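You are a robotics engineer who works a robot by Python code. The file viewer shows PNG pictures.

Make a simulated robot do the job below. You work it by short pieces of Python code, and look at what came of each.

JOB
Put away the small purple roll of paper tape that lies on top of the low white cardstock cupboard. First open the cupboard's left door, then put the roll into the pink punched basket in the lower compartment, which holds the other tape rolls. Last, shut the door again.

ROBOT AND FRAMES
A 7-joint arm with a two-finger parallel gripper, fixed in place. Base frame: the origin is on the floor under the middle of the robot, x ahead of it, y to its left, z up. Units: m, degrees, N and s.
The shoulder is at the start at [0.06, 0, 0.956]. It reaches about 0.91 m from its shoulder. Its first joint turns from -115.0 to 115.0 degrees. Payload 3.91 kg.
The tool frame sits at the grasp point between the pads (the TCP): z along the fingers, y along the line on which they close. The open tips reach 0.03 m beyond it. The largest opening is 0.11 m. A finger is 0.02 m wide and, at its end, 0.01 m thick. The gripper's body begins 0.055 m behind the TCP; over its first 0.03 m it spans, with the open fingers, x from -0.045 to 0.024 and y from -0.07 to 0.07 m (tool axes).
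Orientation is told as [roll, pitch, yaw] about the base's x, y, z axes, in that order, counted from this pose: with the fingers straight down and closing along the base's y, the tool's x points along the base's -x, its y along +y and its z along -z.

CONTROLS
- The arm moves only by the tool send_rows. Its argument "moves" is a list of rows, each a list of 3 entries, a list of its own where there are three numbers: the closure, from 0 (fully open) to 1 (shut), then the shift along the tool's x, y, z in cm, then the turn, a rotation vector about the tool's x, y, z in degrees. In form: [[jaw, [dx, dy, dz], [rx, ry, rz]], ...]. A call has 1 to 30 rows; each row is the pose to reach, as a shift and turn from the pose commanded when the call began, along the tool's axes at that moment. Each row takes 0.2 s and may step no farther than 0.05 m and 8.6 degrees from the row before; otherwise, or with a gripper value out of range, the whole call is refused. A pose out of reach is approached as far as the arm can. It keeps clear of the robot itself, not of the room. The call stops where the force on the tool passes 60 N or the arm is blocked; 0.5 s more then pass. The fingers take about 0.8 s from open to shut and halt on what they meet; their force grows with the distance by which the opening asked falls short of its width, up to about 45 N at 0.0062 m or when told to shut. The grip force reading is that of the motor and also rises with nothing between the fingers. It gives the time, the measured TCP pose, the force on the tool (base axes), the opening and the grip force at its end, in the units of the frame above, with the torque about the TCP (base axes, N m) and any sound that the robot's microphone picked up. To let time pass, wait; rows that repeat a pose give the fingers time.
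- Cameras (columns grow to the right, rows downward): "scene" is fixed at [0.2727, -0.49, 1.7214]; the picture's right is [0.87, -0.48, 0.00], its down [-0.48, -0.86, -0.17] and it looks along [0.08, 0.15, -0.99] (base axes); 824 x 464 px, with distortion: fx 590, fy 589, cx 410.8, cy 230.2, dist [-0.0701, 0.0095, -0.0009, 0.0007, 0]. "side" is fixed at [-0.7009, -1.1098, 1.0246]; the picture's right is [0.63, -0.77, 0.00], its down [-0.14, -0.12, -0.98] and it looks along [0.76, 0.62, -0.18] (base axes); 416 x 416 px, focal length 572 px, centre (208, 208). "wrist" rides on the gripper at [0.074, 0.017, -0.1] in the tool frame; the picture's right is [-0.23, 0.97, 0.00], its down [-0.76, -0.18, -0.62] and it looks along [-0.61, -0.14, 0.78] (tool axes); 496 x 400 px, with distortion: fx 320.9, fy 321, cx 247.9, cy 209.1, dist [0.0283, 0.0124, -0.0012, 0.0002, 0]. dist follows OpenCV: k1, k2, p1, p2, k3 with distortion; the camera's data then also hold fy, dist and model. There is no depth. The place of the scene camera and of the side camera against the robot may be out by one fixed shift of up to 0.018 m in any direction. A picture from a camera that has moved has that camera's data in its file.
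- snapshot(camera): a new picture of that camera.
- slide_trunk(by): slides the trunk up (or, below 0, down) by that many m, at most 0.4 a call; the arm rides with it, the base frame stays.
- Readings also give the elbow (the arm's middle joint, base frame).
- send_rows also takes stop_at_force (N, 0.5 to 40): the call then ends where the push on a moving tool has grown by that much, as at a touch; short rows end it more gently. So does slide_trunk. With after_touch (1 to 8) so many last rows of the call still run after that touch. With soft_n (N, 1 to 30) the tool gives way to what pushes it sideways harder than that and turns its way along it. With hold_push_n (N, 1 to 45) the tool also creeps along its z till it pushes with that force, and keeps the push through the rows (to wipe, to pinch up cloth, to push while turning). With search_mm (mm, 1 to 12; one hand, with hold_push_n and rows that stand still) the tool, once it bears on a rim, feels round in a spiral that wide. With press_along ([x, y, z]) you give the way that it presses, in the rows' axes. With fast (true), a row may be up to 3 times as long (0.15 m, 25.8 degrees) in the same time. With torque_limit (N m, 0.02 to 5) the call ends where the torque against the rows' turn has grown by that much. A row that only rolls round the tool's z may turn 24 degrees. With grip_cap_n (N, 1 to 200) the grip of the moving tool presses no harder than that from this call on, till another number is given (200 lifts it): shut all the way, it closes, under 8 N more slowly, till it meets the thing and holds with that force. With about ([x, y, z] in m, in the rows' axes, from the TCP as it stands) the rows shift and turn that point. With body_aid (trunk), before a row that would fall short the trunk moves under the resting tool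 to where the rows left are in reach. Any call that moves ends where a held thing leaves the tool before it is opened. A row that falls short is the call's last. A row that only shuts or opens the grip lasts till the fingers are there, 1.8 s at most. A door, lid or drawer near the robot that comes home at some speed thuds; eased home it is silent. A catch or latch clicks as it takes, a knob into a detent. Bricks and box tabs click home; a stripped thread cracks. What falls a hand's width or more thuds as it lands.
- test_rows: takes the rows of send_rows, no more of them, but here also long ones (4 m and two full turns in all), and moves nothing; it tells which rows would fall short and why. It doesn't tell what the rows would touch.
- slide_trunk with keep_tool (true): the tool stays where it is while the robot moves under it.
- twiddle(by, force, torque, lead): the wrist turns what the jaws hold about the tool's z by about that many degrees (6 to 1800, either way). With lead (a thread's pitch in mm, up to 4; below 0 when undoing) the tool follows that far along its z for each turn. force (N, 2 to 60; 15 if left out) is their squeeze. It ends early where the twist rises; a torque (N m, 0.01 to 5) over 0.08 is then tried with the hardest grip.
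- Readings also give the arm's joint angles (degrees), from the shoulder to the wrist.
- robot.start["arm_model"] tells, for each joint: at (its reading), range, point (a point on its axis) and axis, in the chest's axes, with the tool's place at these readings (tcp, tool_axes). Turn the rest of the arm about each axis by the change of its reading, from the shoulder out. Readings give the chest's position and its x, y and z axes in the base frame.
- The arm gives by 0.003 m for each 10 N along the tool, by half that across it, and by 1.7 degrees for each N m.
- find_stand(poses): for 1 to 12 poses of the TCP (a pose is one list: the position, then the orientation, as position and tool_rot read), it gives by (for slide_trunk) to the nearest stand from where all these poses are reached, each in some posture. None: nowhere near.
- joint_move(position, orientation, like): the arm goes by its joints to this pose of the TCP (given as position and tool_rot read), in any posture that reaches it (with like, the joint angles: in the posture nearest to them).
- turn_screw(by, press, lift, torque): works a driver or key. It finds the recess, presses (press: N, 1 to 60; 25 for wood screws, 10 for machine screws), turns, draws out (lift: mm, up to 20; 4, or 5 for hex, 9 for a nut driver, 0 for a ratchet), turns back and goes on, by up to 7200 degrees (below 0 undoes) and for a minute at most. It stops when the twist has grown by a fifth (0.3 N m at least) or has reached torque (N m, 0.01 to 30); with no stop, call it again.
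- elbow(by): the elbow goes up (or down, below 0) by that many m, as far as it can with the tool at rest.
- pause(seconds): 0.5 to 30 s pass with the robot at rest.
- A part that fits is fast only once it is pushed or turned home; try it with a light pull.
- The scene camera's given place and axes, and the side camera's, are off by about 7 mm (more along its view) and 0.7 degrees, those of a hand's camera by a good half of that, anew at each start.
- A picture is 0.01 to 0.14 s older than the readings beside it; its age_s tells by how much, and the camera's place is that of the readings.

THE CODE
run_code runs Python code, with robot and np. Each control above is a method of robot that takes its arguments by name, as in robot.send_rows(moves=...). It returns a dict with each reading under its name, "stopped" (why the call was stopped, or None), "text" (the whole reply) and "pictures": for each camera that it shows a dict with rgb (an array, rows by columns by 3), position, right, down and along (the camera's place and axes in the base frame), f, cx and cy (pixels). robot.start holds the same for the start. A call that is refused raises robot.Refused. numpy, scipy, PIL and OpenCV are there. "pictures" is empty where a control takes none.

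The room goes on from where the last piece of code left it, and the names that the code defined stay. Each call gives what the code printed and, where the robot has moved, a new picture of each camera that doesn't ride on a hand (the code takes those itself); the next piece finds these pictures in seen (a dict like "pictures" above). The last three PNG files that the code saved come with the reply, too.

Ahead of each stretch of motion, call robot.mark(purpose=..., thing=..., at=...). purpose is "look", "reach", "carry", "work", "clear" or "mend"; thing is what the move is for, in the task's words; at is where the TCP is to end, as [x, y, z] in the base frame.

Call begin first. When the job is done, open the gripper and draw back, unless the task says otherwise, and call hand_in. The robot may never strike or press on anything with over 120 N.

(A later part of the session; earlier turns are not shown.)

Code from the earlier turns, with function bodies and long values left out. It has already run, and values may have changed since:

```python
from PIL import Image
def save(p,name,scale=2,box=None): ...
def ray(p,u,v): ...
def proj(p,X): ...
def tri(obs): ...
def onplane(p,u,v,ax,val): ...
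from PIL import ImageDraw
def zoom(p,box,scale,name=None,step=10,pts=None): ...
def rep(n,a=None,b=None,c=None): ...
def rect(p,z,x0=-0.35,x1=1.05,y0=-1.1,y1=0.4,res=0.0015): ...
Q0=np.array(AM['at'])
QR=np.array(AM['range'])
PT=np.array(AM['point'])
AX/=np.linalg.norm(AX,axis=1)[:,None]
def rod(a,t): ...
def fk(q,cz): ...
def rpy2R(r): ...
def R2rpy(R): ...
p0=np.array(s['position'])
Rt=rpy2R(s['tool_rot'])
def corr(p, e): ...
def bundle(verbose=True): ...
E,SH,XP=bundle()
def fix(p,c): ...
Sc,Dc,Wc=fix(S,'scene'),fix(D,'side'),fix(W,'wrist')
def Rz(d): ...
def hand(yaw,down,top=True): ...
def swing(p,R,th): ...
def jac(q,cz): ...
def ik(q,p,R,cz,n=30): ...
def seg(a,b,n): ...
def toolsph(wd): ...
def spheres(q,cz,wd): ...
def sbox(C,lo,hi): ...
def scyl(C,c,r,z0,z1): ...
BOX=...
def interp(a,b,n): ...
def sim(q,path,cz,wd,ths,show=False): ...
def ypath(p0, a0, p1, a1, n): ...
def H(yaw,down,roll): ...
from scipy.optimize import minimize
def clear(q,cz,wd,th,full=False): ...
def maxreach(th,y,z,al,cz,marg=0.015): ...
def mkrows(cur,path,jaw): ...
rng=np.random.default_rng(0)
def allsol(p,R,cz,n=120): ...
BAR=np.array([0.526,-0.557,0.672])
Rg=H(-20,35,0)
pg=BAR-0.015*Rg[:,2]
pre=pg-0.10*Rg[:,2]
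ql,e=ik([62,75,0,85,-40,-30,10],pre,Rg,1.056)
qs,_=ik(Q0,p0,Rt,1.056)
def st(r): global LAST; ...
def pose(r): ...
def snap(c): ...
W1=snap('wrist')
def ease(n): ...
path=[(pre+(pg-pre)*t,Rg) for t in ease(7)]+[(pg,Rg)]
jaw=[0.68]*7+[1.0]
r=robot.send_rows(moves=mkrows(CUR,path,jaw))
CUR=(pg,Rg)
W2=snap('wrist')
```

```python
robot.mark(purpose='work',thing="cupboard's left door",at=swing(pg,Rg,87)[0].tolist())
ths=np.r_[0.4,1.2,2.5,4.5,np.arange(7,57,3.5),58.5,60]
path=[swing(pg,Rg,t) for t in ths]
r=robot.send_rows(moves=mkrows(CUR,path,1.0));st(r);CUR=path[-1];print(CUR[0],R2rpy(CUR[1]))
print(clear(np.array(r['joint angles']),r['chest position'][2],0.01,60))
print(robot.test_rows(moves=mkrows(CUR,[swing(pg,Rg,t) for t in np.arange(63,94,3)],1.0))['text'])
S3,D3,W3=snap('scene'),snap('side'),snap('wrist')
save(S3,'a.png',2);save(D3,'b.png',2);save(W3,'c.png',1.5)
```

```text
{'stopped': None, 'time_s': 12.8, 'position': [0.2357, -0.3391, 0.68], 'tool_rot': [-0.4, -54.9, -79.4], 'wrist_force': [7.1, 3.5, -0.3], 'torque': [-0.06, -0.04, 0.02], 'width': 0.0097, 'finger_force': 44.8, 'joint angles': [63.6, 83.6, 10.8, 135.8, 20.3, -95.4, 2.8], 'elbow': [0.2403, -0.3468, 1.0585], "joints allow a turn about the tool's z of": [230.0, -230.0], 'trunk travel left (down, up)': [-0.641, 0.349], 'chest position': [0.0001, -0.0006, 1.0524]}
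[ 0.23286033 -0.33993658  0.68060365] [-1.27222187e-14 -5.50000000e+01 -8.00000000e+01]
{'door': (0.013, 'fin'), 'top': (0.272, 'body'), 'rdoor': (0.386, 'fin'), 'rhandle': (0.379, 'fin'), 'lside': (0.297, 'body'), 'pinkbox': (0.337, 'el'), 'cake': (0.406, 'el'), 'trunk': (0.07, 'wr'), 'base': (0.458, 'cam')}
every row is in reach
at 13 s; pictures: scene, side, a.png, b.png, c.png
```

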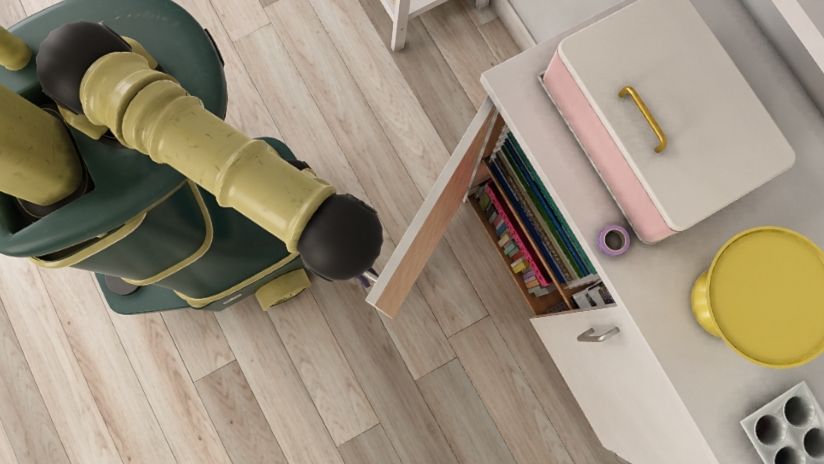

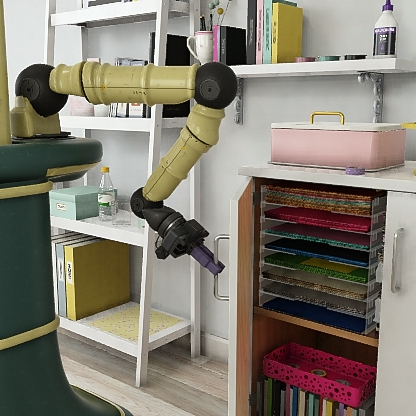

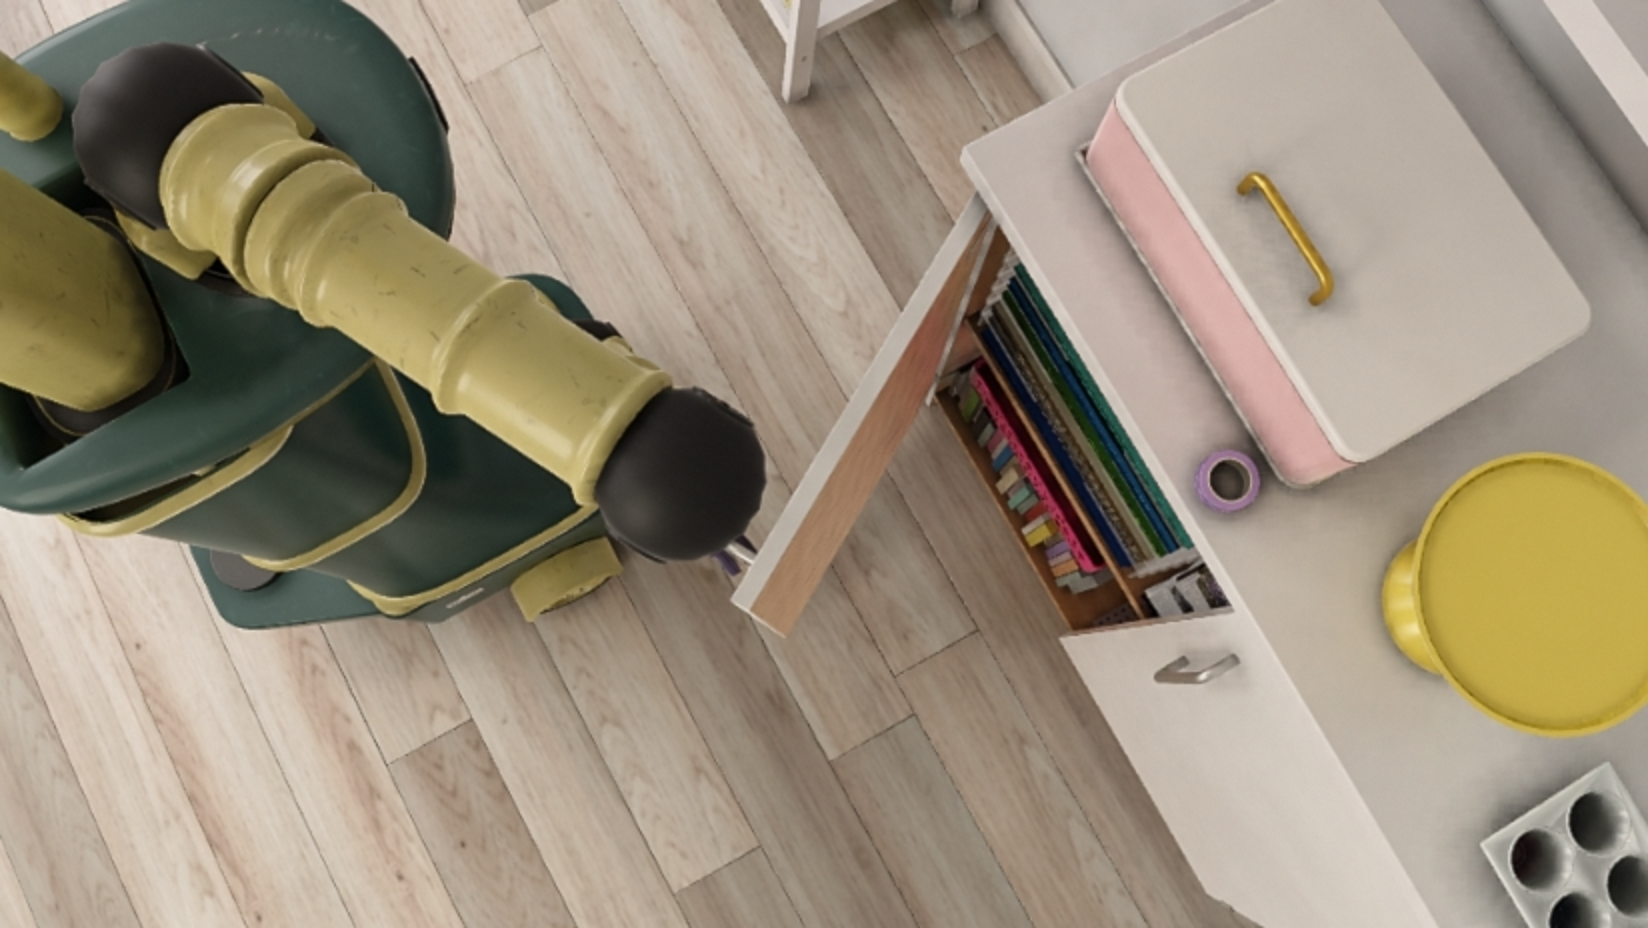

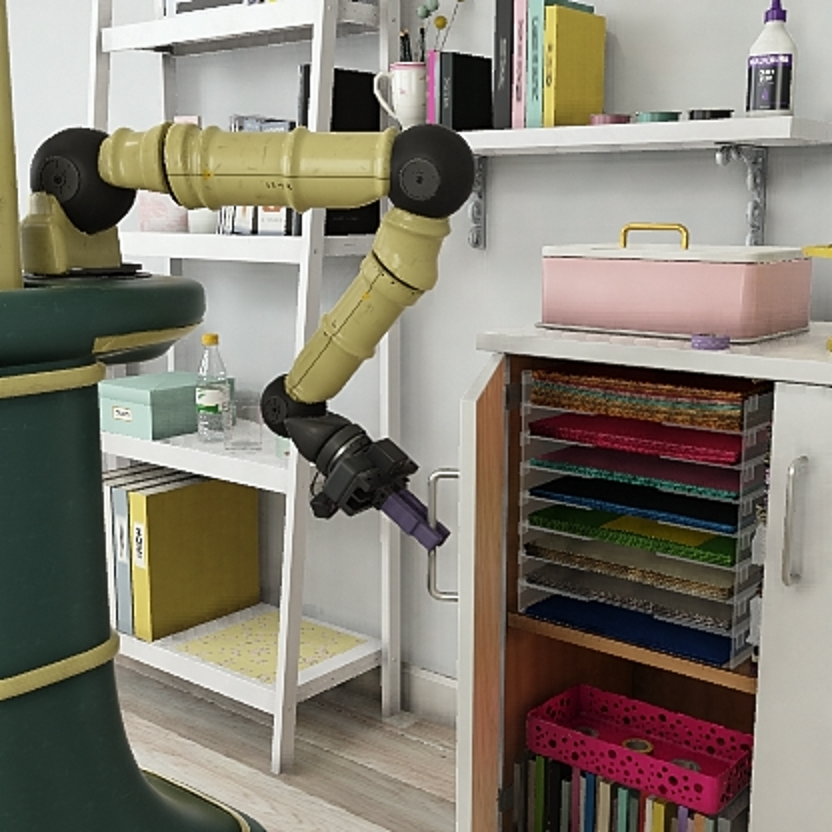

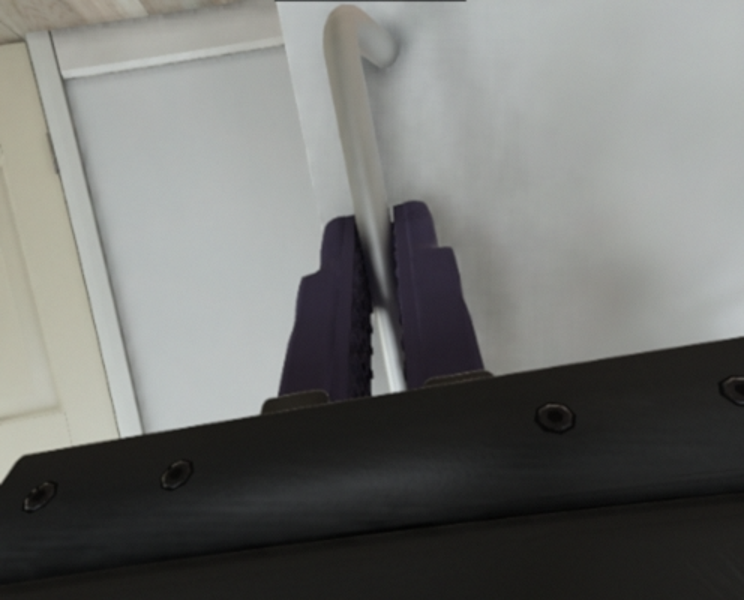

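```python
def avg(c,n=4):
    ps=[snap(c) for _ in range(n)];p=dict(ps[0]);p['rgb']=np.mean([np.asarray(x['rgb'],float) for x in ps],0);return p
def gam(p,g=0.6):
    q=dict(p);q['rgb']=255*(np.asarray(p['rgb'],float)/255)**g;return q
S3,D3=avg('scene'),avg('side')
zoom(gam(D3),(235,290,400,416),7,'a.png')
zoom(gam(S3),(455,140,615,325),6,'b.png')
zoom(gam(S3,0.8),(220,120,420,335),5,'c.png')
```

```text
at 13 s; pictures: a.png, b.png, c.png
```

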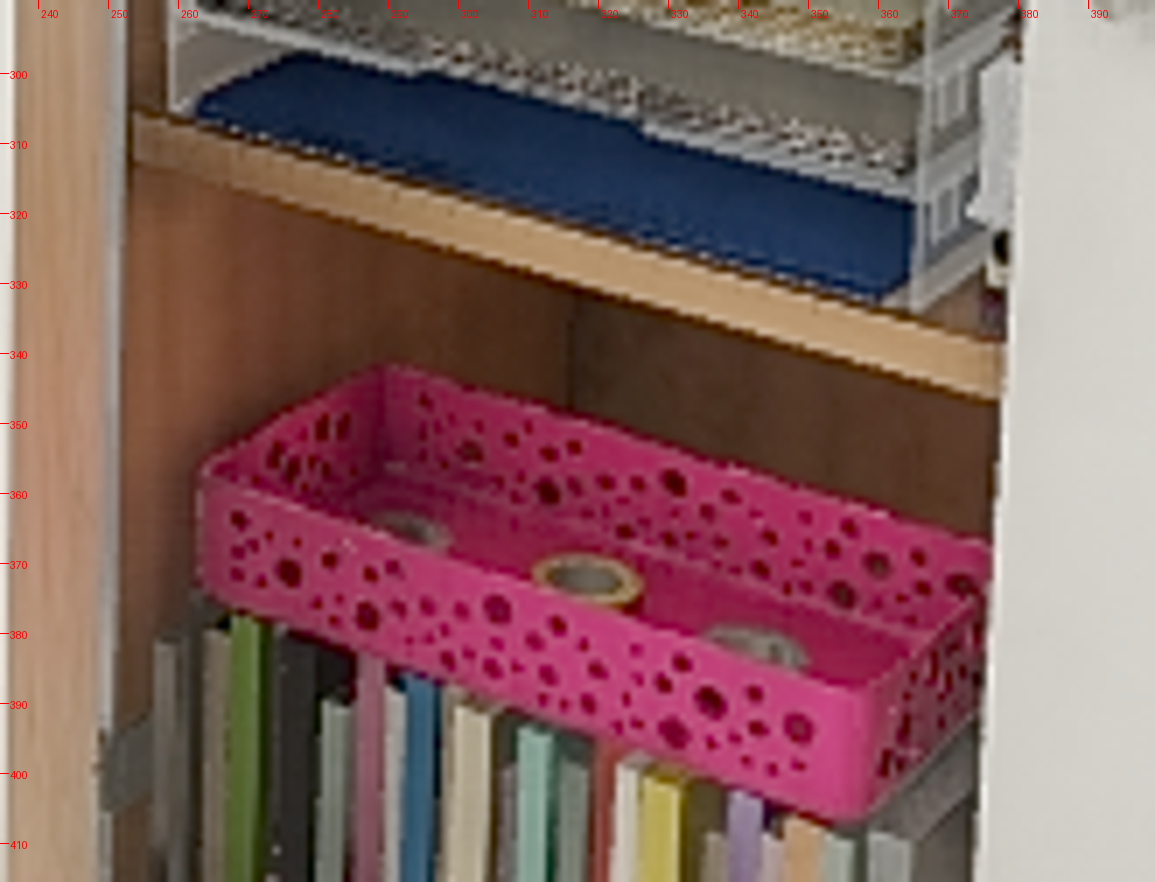

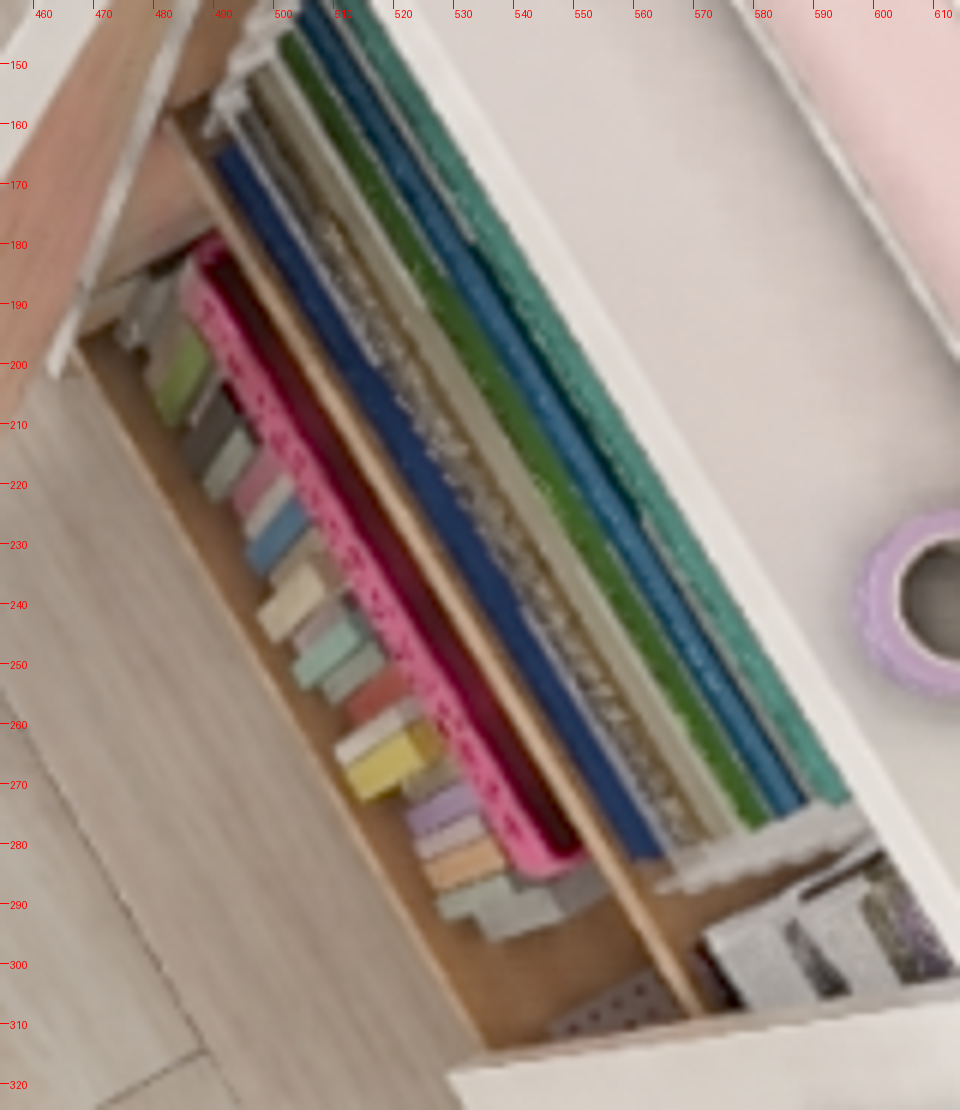

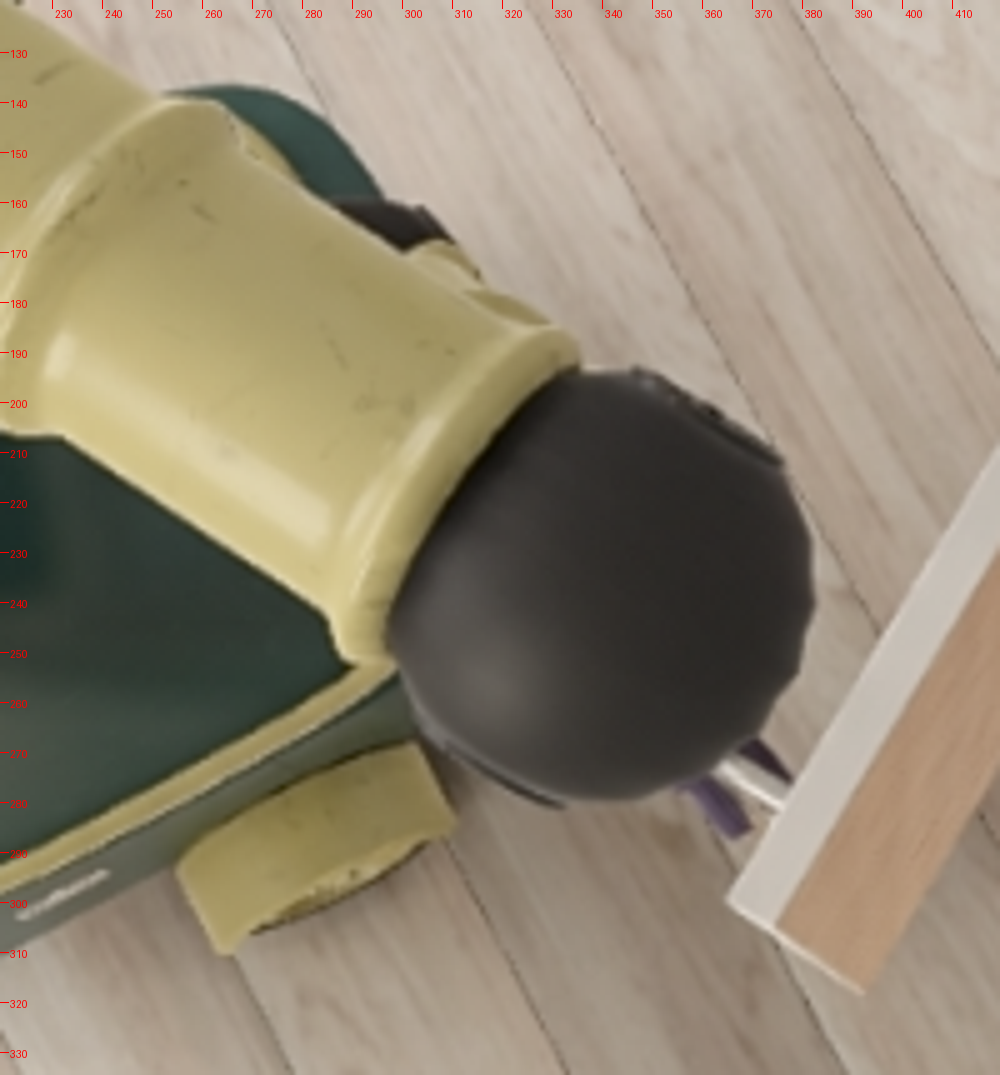

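```python
def t2(a,b): return tri([(Sc,*a),(Dc,*b)])
print('rim FL',t2((486.5,182),(263.5,357)));print('rim FR',t2((545,284),(358,388.5)))
print('shelf top L',t2((483,158.5),(253.5,305)))
zr=t2((545,284),(358,388.5))[0][2]
for n,uv in dict(FL=(263.5,357),Fm=(310,373),FR=(358,388.5),BL=(290,341.5),Bm=(340,356),BR=(376,367),Rm=(372,376)).items(): print(n,onplane(Dc,*uv,2,zr))
for uv in((500,207),(520,241.5),(540,276)): print('rim scene',onplane(Sc,*uv,2,zr))
xf=onplane(Dc,310,373,2,zr)[0];print('bottom',onplane(Dc,310,391.5,0,xf+0.003))
zb=onplane(Dc,310,391.5,0,xf+0.003)[2]
for uv in((291,365.5),(318.5,372),(341.5,382)): print('roll',onplane(Dc,*uv,2,zb+0.018),onplane(Dc,*uv,2,zb+0.033))
xs=t2((483,158.5),(253.5,305))[0][0]
print('shelf',onplane(Dc,320,323,0,xs),onplane(Dc,320,331.5,0,xs))
print('door tip top',onplane(Sc,364.5,300,2,0.8246),onplane(Sc,374.5,305.5,2,0.8246),'bottom',onplane(Sc,392.3,318,2,0.075))
print('model',swing(np.array([0.5595,-0.598,0.8246]),Rg,60)[0],swing(np.array([0.5775,-0.598,0.8246]),Rg,60)[0])
for z in(0.08,0.15,0.22):
    print(z,'wheel',[onplane(Sc,*uv,2,z)[:2] for uv in((302,268),(311,284),(265,310),(255,294))])
    print(z,'base',[onplane(Sc,*uv,2,z)[:2] for uv in((295,158),(322,210),(323,225),(318,240),(300,258))])
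```

```text
rim FL (array([ 0.6012, -0.2433,  0.2924]), [0.0005, 0.0005])
rim FR (array([ 0.5991, -0.5353,  0.2925]), [0.0032, 0.0032])
shelf top L (array([ 0.5835, -0.2186,  0.4509]), [0.0006, 0.0006])
FL [ 0.6012 -0.2438  0.2925]
Fm [ 0.5987 -0.3985  0.2925]
FR [ 0.6014 -0.5378  0.2925]
BL [ 0.7449 -0.2461  0.2925]
Bm [ 0.7489 -0.4134  0.2925]
BR [ 0.7481 -0.5238  0.2925]
Rm [ 0.69   -0.5374  0.2925]
rim scene [ 0.5982 -0.3144  0.2925]
rim scene [ 0.5974 -0.413   0.2925]
rim scene [ 0.5969 -0.5098  0.2925]
bottom [ 0.6017 -0.3989  0.2365]
roll [ 0.6731 -0.2944  0.2545] [ 0.6461 -0.3102  0.2695]
roll [ 0.6877 -0.3777  0.2545] [ 0.6605 -0.3919  0.2695]
roll [ 0.6747 -0.4567  0.2545] [ 0.6477 -0.4693  0.2695]
shelf [ 0.5835 -0.431   0.4505] [ 0.5835 -0.4319  0.427 ]
door tip top [ 0.2206 -0.4037  0.8246] [ 0.2299 -0.4183  0.8246] bottom [ 0.2301 -0.4163  0.075 ]
model [ 0.21623695 -0.40154904  0.8246    ] [ 0.22523695 -0.4171375   0.8246    ]
0.08 wheel [array([ 0.0744, -0.1725]), array([ 0.0761, -0.2247]), array([-0.0701, -0.2274]), array([-0.0749, -0.1741])]
0.08 base [array([0.2019, 0.1237]), array([ 0.2002, -0.0518]), array([ 0.1827, -0.0919]), array([ 0.1504, -0.1234]), array([ 0.0823, -0.1446])]
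0.15 wheel [array([ 0.0824, -0.1858]), array([ 0.084 , -0.2358]), array([-0.0559, -0.2384]), array([-0.0606, -0.1874])]
0.15 base [array([0.2045, 0.0977]), array([ 0.2028, -0.0703]), array([ 0.1861, -0.1087]), array([ 0.1552, -0.1389]), array([ 0.09  , -0.1591])]
0.22 wheel [array([ 0.0904, -0.1992]), array([ 0.0919, -0.2469]), array([-0.0418, -0.2494]), array([-0.0462, -0.2007])]
0.22 base [array([0.207 , 0.0718]), array([ 0.2054, -0.0888]), array([ 0.1894, -0.1255]), array([ 0.1599, -0.1543]), array([ 0.0976, -0.1736])]
at 13 s; pictures: none, as the robot has not moved
```

```python
qn=np.array(LAST['joint angles']);czn=LAST['chest position'][2]
eo=(PT[3]-np.array([0.06,0,PT[3][2]]));eo/=np.linalg.norm(eo)
upA=PT[1]+np.array([0,0,0.11])-0.003*eo;upB=PT[3]-np.array([0,0,0.05])-0.006*eo
fa=AX[4]
LS=[(1,PT[1],0.058,'sh')]+[(2,x,0.043,'up') for x in seg(upA,upB,16)]+[(2,PT[3],0.048,'el'),(3,PT[3]*0.45+PT[4]*0.55,0.04,'el')]+[(3,x,0.037,'fo') for x in seg(PT[4],PT[5],9)]+[(4,PT[5],0.038,'wr')]
def toolsph(wd):
    L=[([0,0,z],0.034,'neck') for z in(-0.17,-0.14,-0.115)]
    L+=[([x,y,z],0.015,'body') for x in(-0.033,-0.01,0.012) for y in(-0.047,-0.024,0,0.024,0.047) for z in(-0.067,-0.09)]
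    L+=[([0.083,0.019,-0.112],0.021,'cam'),([0.05,0.01,-0.12],0.01,'cam')]
    L+=[([x,sy*(wd/2+0.005),z],0.0055,'fin') for x in(-0.005,0.005) for sy in(-1,1) for z in(0.025,0.018,0.011,0.004)]
    L+=[([0,sy*(wd/2+0.006),z],0.0105,'fin') for sy in(-1,1) for z in np.arange(-0.06,0,0.007)]
    return L
def overlay(pic,pc,q,cz,wd,name,sc=2):
    im=Image.fromarray(np.asarray(pic['rgb']).astype(np.uint8));im=im.resize((im.width*sc,im.height*sc),Image.BICUBIC);d=ImageDraw.Draw(im)
    C,r,n=spheres(q,cz,wd);uv=proj(pc,C);z=(C-pc['position'])@pc['along']
    for (u,v),rr,zz in zip(uv,r,z):
        R_=rr*pc['f']/zz*sc;u=(u+.5)*sc;v=(v+.5)*sc;d.ellipse([u-R_,v-R_,u+R_,v+R_],outline='red')
    im.save(name)
overlay(S3,Sc,qn,czn,0.01,'a.png');overlay(D3,Dc,qn,czn,0.01,'b.png',3)
HINGE=np.array([0.561,-0.205,0])
pm=np.array(LAST['position']);p60=CUR[0]+np.array([0.002,0.0007,0])
ths=np.r_[1,3,6,9.5,13,16.5,20,23,26,28.5,30,30.8,31]
path=[swing(p60,CUR[1],t) for t in ths]
print(sim(qn,path,czn,0.01,59.4+ths,True))
```

```text
[ 0.233 -0.334  0.681] [ 64.  84.  12. 136.  22. -97.   4.] 0.0 {'door': (0.018, 'fin')}
[ 0.228 -0.322  0.681] [ 63.  86.  13. 137.  25. -99.   5.] 0.0 {'door': (0.018, 'fin')}
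[ 0.223 -0.304  0.681] [  63.   88.   16.  139.   29. -103.    7.] 0.0 {'door': (0.018, 'fin')}
[ 0.217 -0.284  0.681] [  63.   90.   19.  140.   34. -107.   10.] 0.0 {'door': (0.018, 'fin')}
[ 0.213 -0.262  0.681] [  62.   93.   22.  140.   39. -110.   12.] 0.0 {'door': (0.018, 'fin')}
[ 0.21  -0.241  0.681] [  62.   96.   26.  141.   44. -114.   16.] 0.0 {'door': (0.018, 'fin'), 'trunk': (0.046, 'up')}
[ 0.209 -0.22   0.681] [  59.   98.   28.  141.   51. -115.   21.] 0.0 {'door': (0.018, 'fin'), 'trunk': (0.041, 'up')}
[ 0.208 -0.201  0.681] [  56.   99.   30.  140.   57. -115.   26.] 0.0 {'door': (0.018, 'fin'), 'trunk': (0.037, 'up')}
[ 0.209 -0.183  0.681] [  54.  100.   33.  139.   62. -115.   30.] 0.0 {'door': (0.018, 'fin'), 'trunk': (0.034, 'up')}
[ 0.21  -0.167  0.681] [  52.  102.   35.  138.   66. -115.   33.] 0.0001 {'door': (0.018, 'fin'), 'trunk': (0.031, 'up')}
[ 0.211 -0.158  0.681] [  51.  102.   36.  138.   69. -115.   34.] 0.0 {'door': (0.016, 'fo'), 'trunk': (0.029, 'up')}
[ 0.212 -0.153  0.681] [  51.  103.   37.  138.   70. -115.   35.] 0.0 {'door': (0.015, 'fo'), 'trunk': (0.028, 'up')}
[ 0.212 -0.152  0.681] [  51.  103.   37.  137.   70. -115.   35.] 0.0 {'door': (0.015, 'fo'), 'trunk': (0.027, 'up')}
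(array([  50.50967557,  102.7149336 ,   37.38859326,  137.4124119 ,
         70.10126632, -115.        ,   35.44307471]), np.float64(0.0001), 169, 0, {'door': (0.015, 'fo'), 'trunk': (0.027, 'up')})
at 13 s; pictures: a.png, b.png
```

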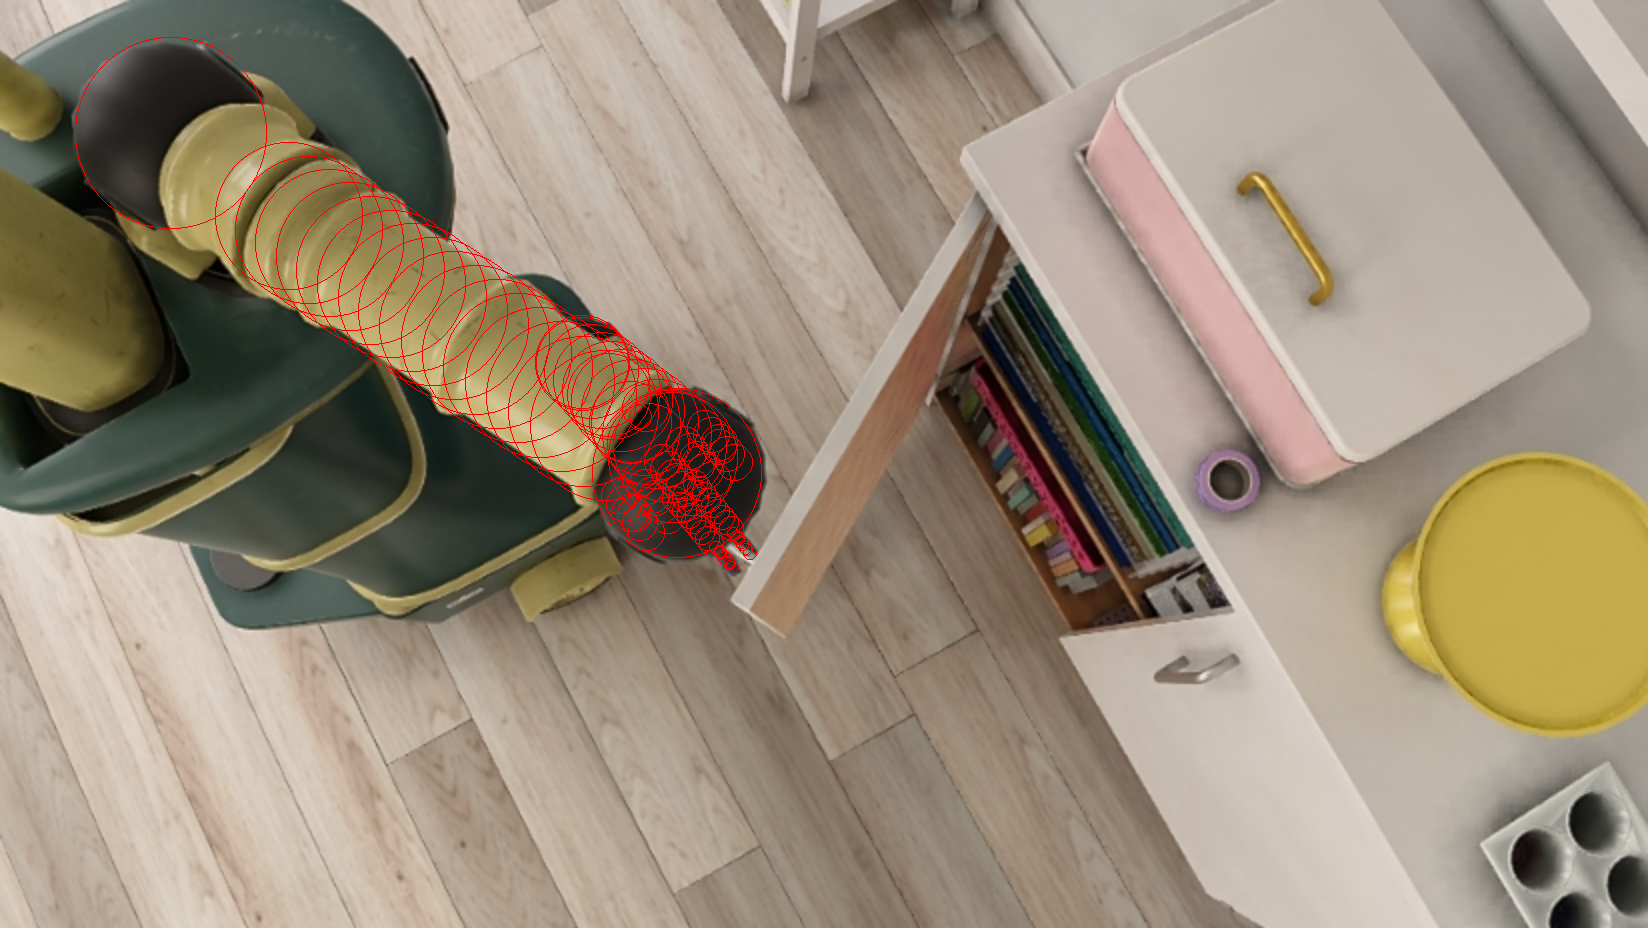

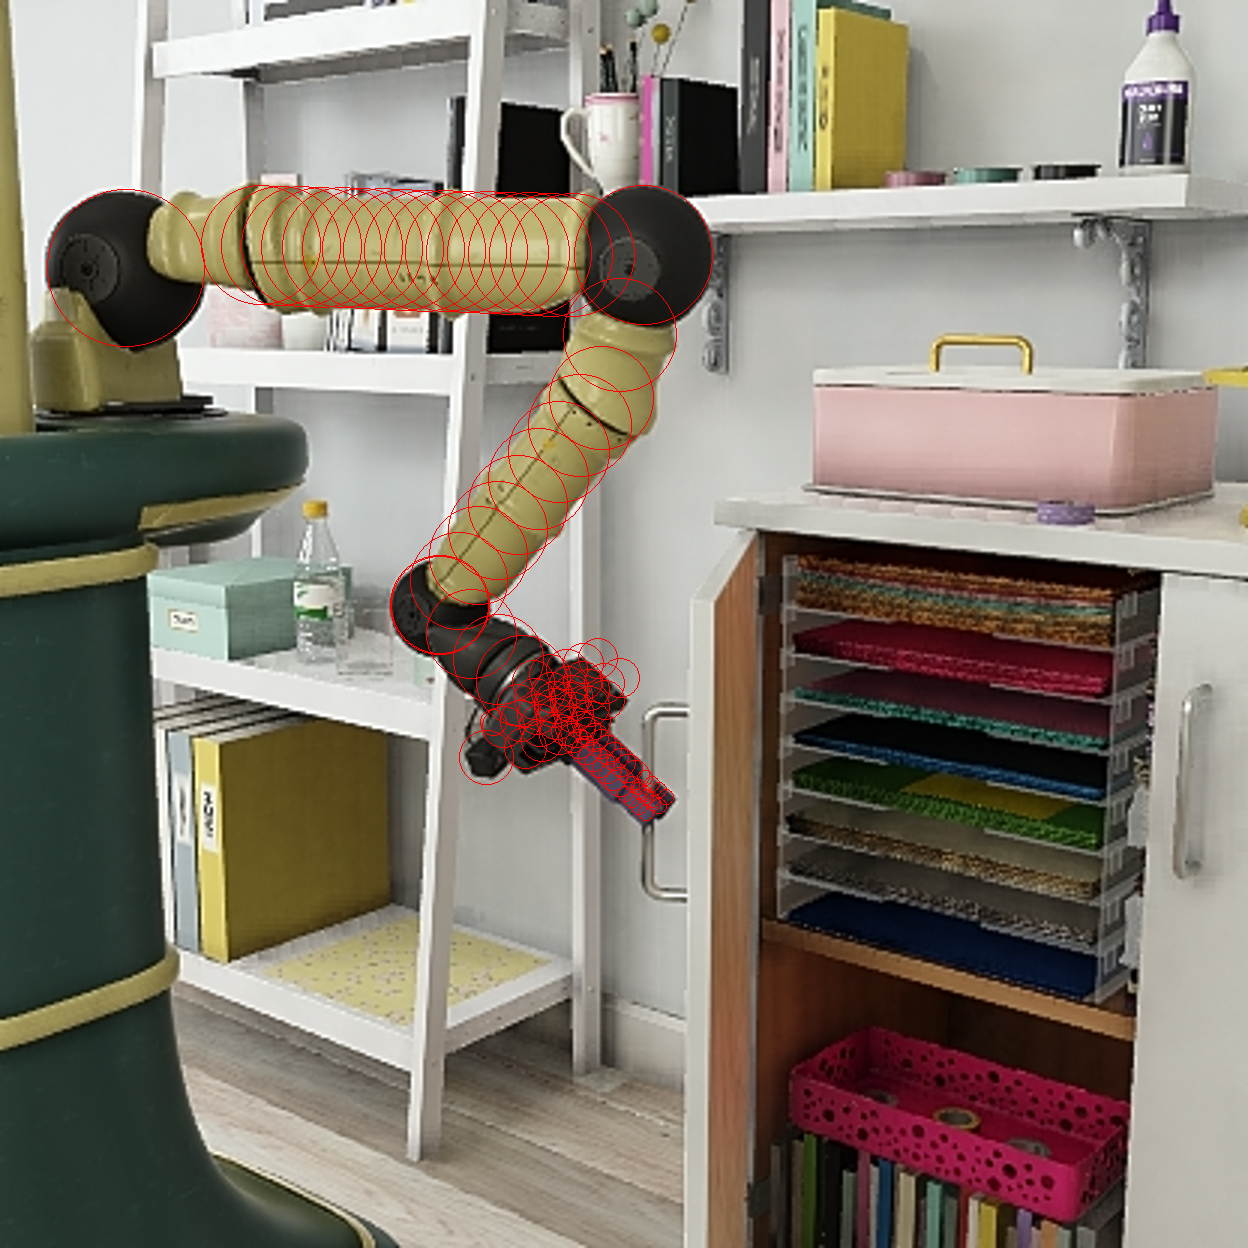

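```python
LS=[(i,x,0.046 if n=='up' else r,n) for i,x,r,n in LS]
ths=np.r_[1,3,6,9.5,13,16.5,20,23,25.7,28,29.5,30.3,30.6]
path=[swing(p60,CUR[1],t) for t in ths]
robot.mark(purpose='work',thing="cupboard's left door",at=path[-1][0].tolist())
r=robot.send_rows(moves=mkrows(CUR,path,1.0));st(r);CUR=path[-1];print(CUR[0],R2rpy(CUR[1]))
print(clear(np.array(r['joint angles']),r['chest position'][2],0.01,90))
S4,D4,W4=avg('scene'),avg('side'),snap('wrist')
save(S4,'a.png',2);save(D4,'b.png',2);save(W4,'c.png',1.5)
```

```text
{'stopped': None, 'time_s': 15.6, 'position': [0.2119, -0.1549, 0.6809], 'tool_rot': [-0.2, -55.4, -110.4], 'wrist_force': [-1.9, -0.4, -0.3], 'torque': [-0.22, 0.06, -0.02], 'width': 0.0097, 'finger_force': 44.9, 'joint angles': [35.1, 93.4, 26.5, 137.0, 74.5, -94.5, 41.8], 'elbow': [0.3836, -0.2092, 1.0], "joints allow a turn about the tool's z of": [130.0, -220.0], 'trunk travel left (down, up)': [-0.641, 0.349], 'chest position': [-0.0003, 0.0005, 1.0544]}
[ 0.2119459  -0.15452446  0.68060365] [   0.   -55.  -110.6]
{'door': (0.017, 'fin'), 'top': (0.161, 'fo'), 'rdoor': (0.414, 'el'), 'rhandle': (0.466, 'el'), 'lside': (0.198, 'fo'), 'pinkbox': (0.195, 'el'), 'cake': (0.401, 'el'), 'trunk': (0.052, 'up'), 'base': (0.455, 'fin')}
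at 16 s; pictures: scene, side, a.png, b.png, c.png
```

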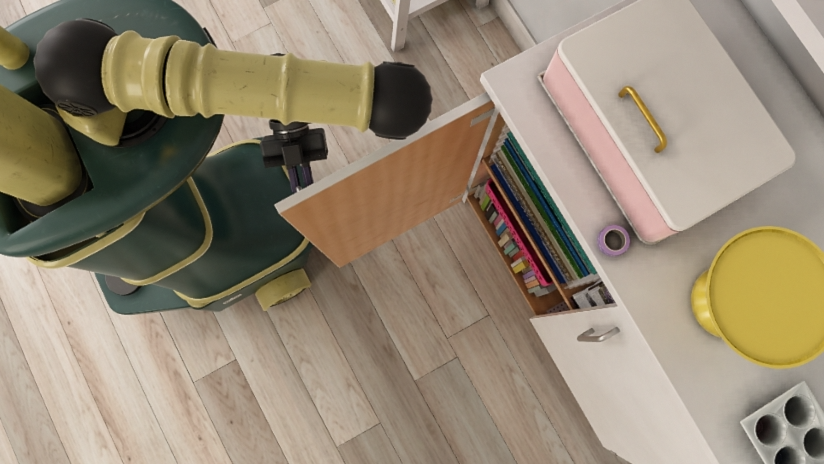

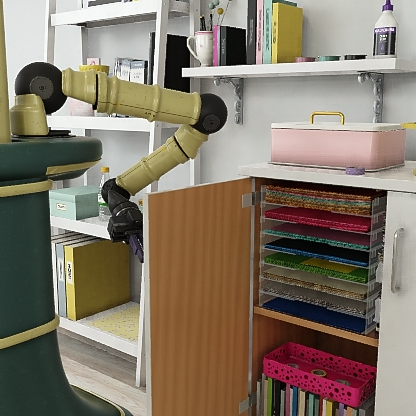

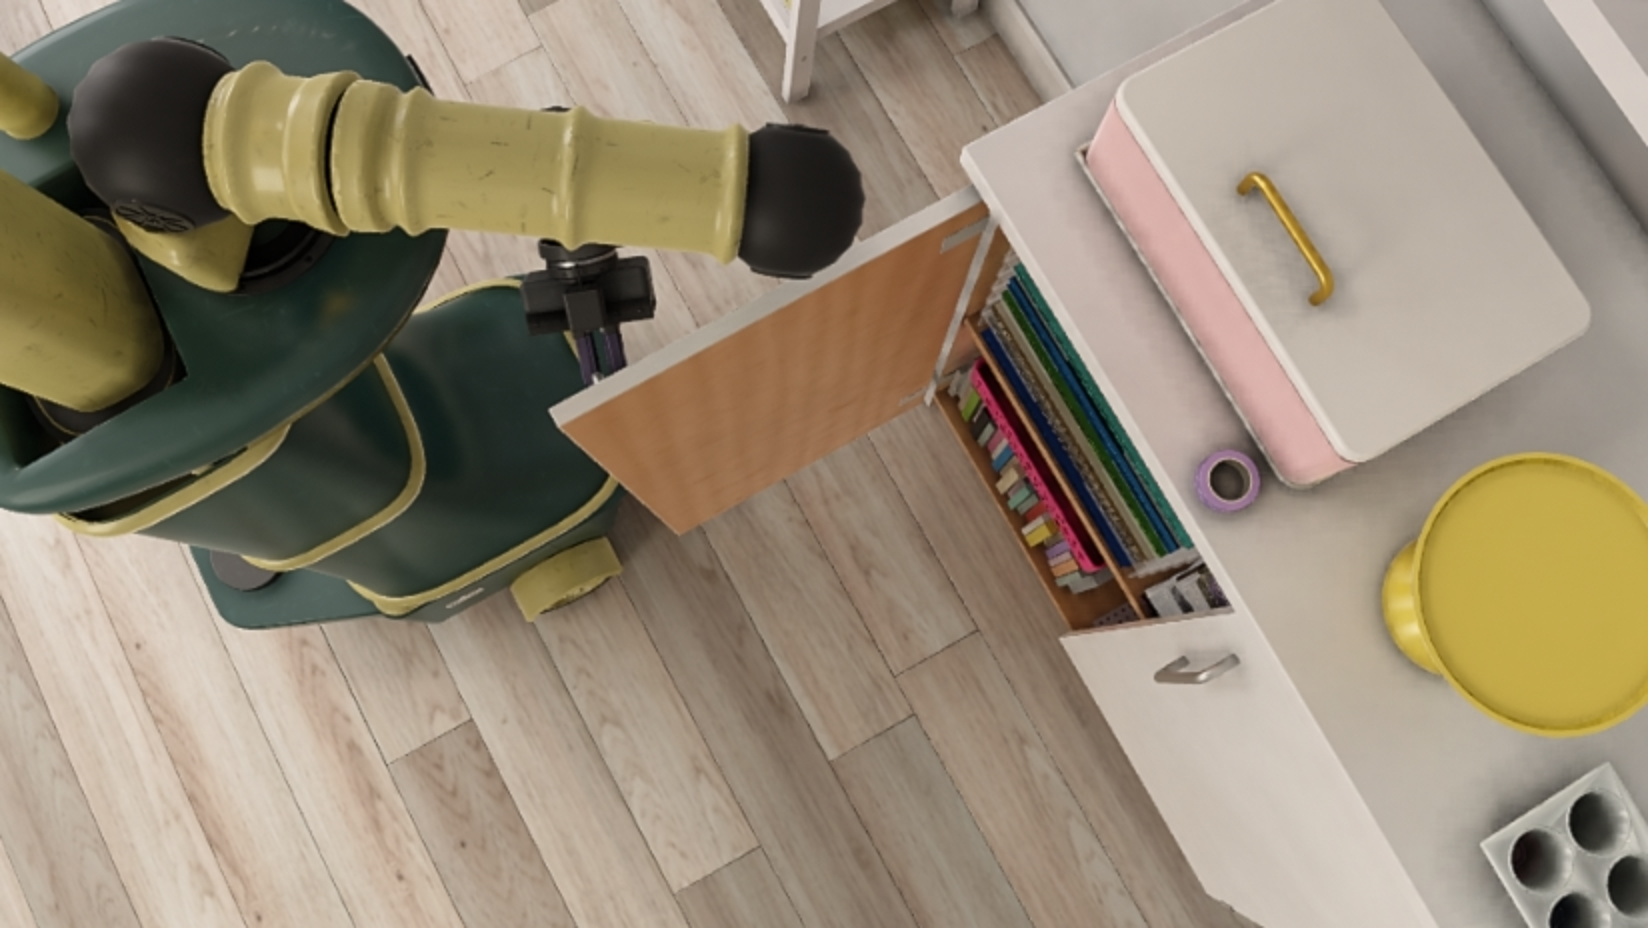

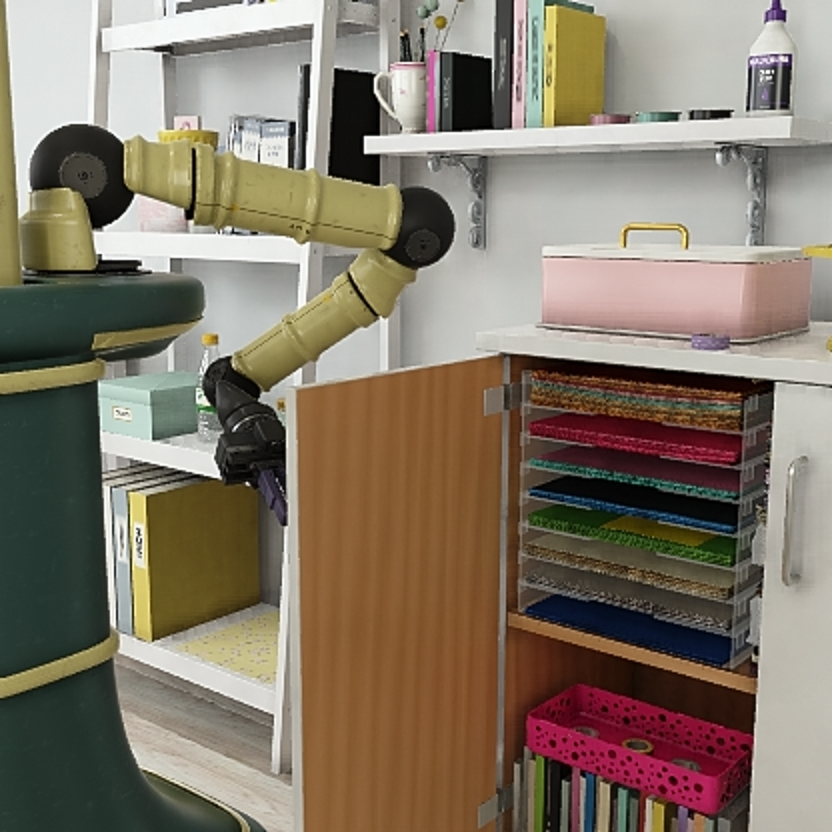

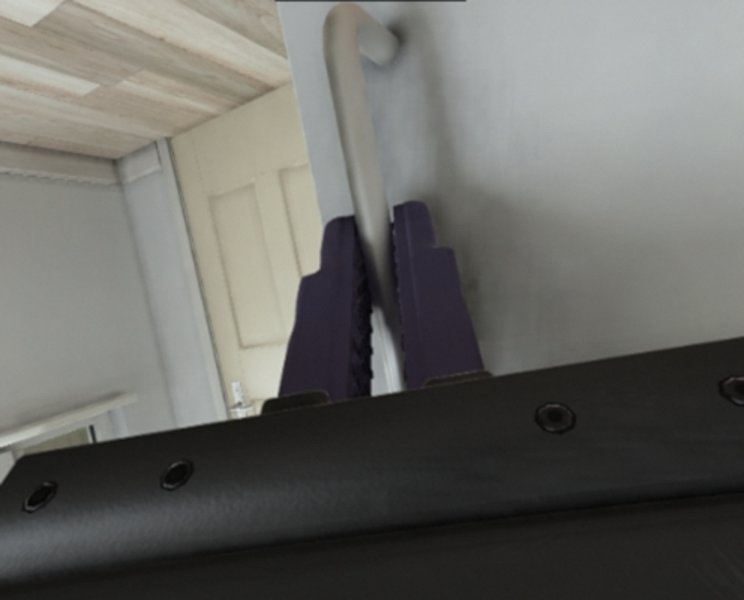

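```python
DOORPOSE=CUR;QDOOR=np.array(LAST['joint angles'])
zoom(gam(S4,0.8),(255,170,365,290),8,'a.png')
zoom(D4,(120,170,180,230),10,'b.png')
print('outer',t2((274.5,205.3),(143,193.5)),'inner',t2((280.5,214),(148.3,194)))
print(onplane(Sc,274.5,205.3,2,0.8246),onplane(Sc,280.5,214,2,0.8246),onplane(Sc,339.5,267,2,0.075),onplane(Sc,491,101.5,2,0.8246))
for P in ([0.5595,-0.598,0.8246],[0.579,-0.598,0.8246]): print(swing(np.array(P),Rg,90)[0])
BOX.update({'shelf':([0.5835,-1.0,0.427],[1.0,-0.22,0.83]),'bfront':([0.598,-0.538,0.07],[0.603,-0.243,0.2925]),'books':([0.585,-0.56,0.07],[0.75,-0.22,0.236]),
 'bleft':([0.598,-0.247,0.2],[0.748,-0.243,0.2925]),'bright':([0.598,-0.538,0.2],[0.748,-0.533,0.2925])})
CORN=np.array([0.01,0,0.03])
def maxreach(th,y,z,al,cz,marg=0.012):
    def cons(q):
        o,n=clear(q*50,cz,0.045,th,True);return np.concatenate([o[k] for k in('door','trunk','rdoor','lside','shelf')])-marg
    def eq(q):
        p,R,T=fk(q*50,cz);p=p+R@CORN;return [p[1]-y,p[2]-z,R[2,2]+np.sin(np.radians(al)),R[2,1]]
    def f(q):
        p,R,T=fk(q*50,cz);return -(p+R@CORN)[0]
    r=minimize(f,np.array([80,90,90,80,-90,38,0])/50,method='SLSQP',bounds=QR/50,constraints=[{'type':'ineq','fun':cons},{'type':'eq','fun':eq}],options={'maxiter':60})
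    return round(-r.fun,3),(r.x*50).round(),r.success,fk(r.x*50,cz)[1][2,0].round(2)
for th in (90,93):
  for cz in (0.42,0.5):
    for y,z,al in((-0.34,0.266,32),(-0.34,0.266,38),(-0.42,0.266,35),(-0.5,0.266,35)):
        print(th,cz,y,z,al,maxreach(th,y,z,al,cz))
```

```text
outer (array([ 0.166 , -0.2055,  0.8249]), [0.0004, 0.0004]) inner (array([ 0.1675, -0.2219,  0.825 ]), [0.0013, 0.0013])
[ 0.1663 -0.2058  0.8246] [ 0.1683 -0.2228  0.8246] [ 0.1679 -0.2199  0.075 ] [ 0.5484 -0.2209  0.8246]
[ 0.168  -0.2035  0.8246]
[ 0.168  -0.223   0.8246]
90 0.42 -0.34 0.266 32 (np.float64(0.66), array([  82.,   93.,   90.,   93., -104.,   32.,   13.]), True, np.float64(-0.85))
90 0.42 -0.34 0.266 38 (np.float64(0.645), array([ 82.,  90.,  90.,  93., -99.,  39.,  11.]), True, np.float64(-0.79))
90 0.42 -0.42 0.266 35 (np.float64(0.652), array([  82.,   91.,   90.,   84., -101.,   35.,   12.]), True, np.float64(-0.82))
90 0.42 -0.5 0.266 35 (np.float64(0.639), array([  82.,   91.,   90.,   74., -101.,   35.,   12.]), True, np.float64(-0.82))
90 0.5 -0.34 0.266 32 (np.float64(0.657), array([  82.,  103.,   89.,   92., -114.,   32.,   13.]), True, np.float64(-0.85))
90 0.5 -0.34 0.266 38 (np.float64(0.643), array([  82.,  100.,   89.,   92., -109.,   38.,   11.]), True, np.float64(-0.79))
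90 0.5 -0.42 0.266 35 (np.float64(0.649), array([  82.,  100.,   89.,   83., -110.,   33.,   12.]), True, np.float64(-0.82))
90 0.5 -0.5 0.266 35 (np.float64(0.635), array([  82.,   99.,   89.,   73., -109.,   32.,   13.]), True, np.float64(-0.82))
93 0.42 -0.34 0.266 32 (np.float64(0.67), array([  80.,   92.,   89.,   91., -103.,   32.,   13.]), True, np.float64(-0.85))
93 0.42 -0.34 0.266 38 (np.float64(0.655), array([ 80.,  90.,  90.,  91., -99.,  39.,  11.]), True, np.float64(-0.79))
93 0.42 -0.42 0.266 35 (np.float64(0.662), array([  80.,   91.,   90.,   82., -101.,   35.,   12.]), True, np.float64(-0.82))
93 0.42 -0.5 0.266 35 (np.float64(0.648), array([  80.,   91.,   90.,   73., -101.,   35.,   12.]), True, np.float64(-0.82))
93 0.5 -0.34 0.266 32 (np.float64(0.667), array([  80.,  102.,   88.,   90., -113.,   31.,   13.]), True, np.float64(-0.85))
93 0.5 -0.34 0.266 38 (np.float64(0.653), array([  80.,  100.,   88.,   90., -109.,   37.,   11.]), True, np.float64(-0.79))
93 0.5 -0.42 0.266 35 (np.float64(0.658), array([  80.,  100.,   88.,   81., -110.,   32.,   13.]), True, np.float64(-0.82))
93 0.5 -0.5 0.266 35 (np.float64(0.644), array([  80.,   99.,   88.,   72., -109.,   31.,   13.]), True, np.float64(-0.82))
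at 16 s; pictures: a.png, b.png
```

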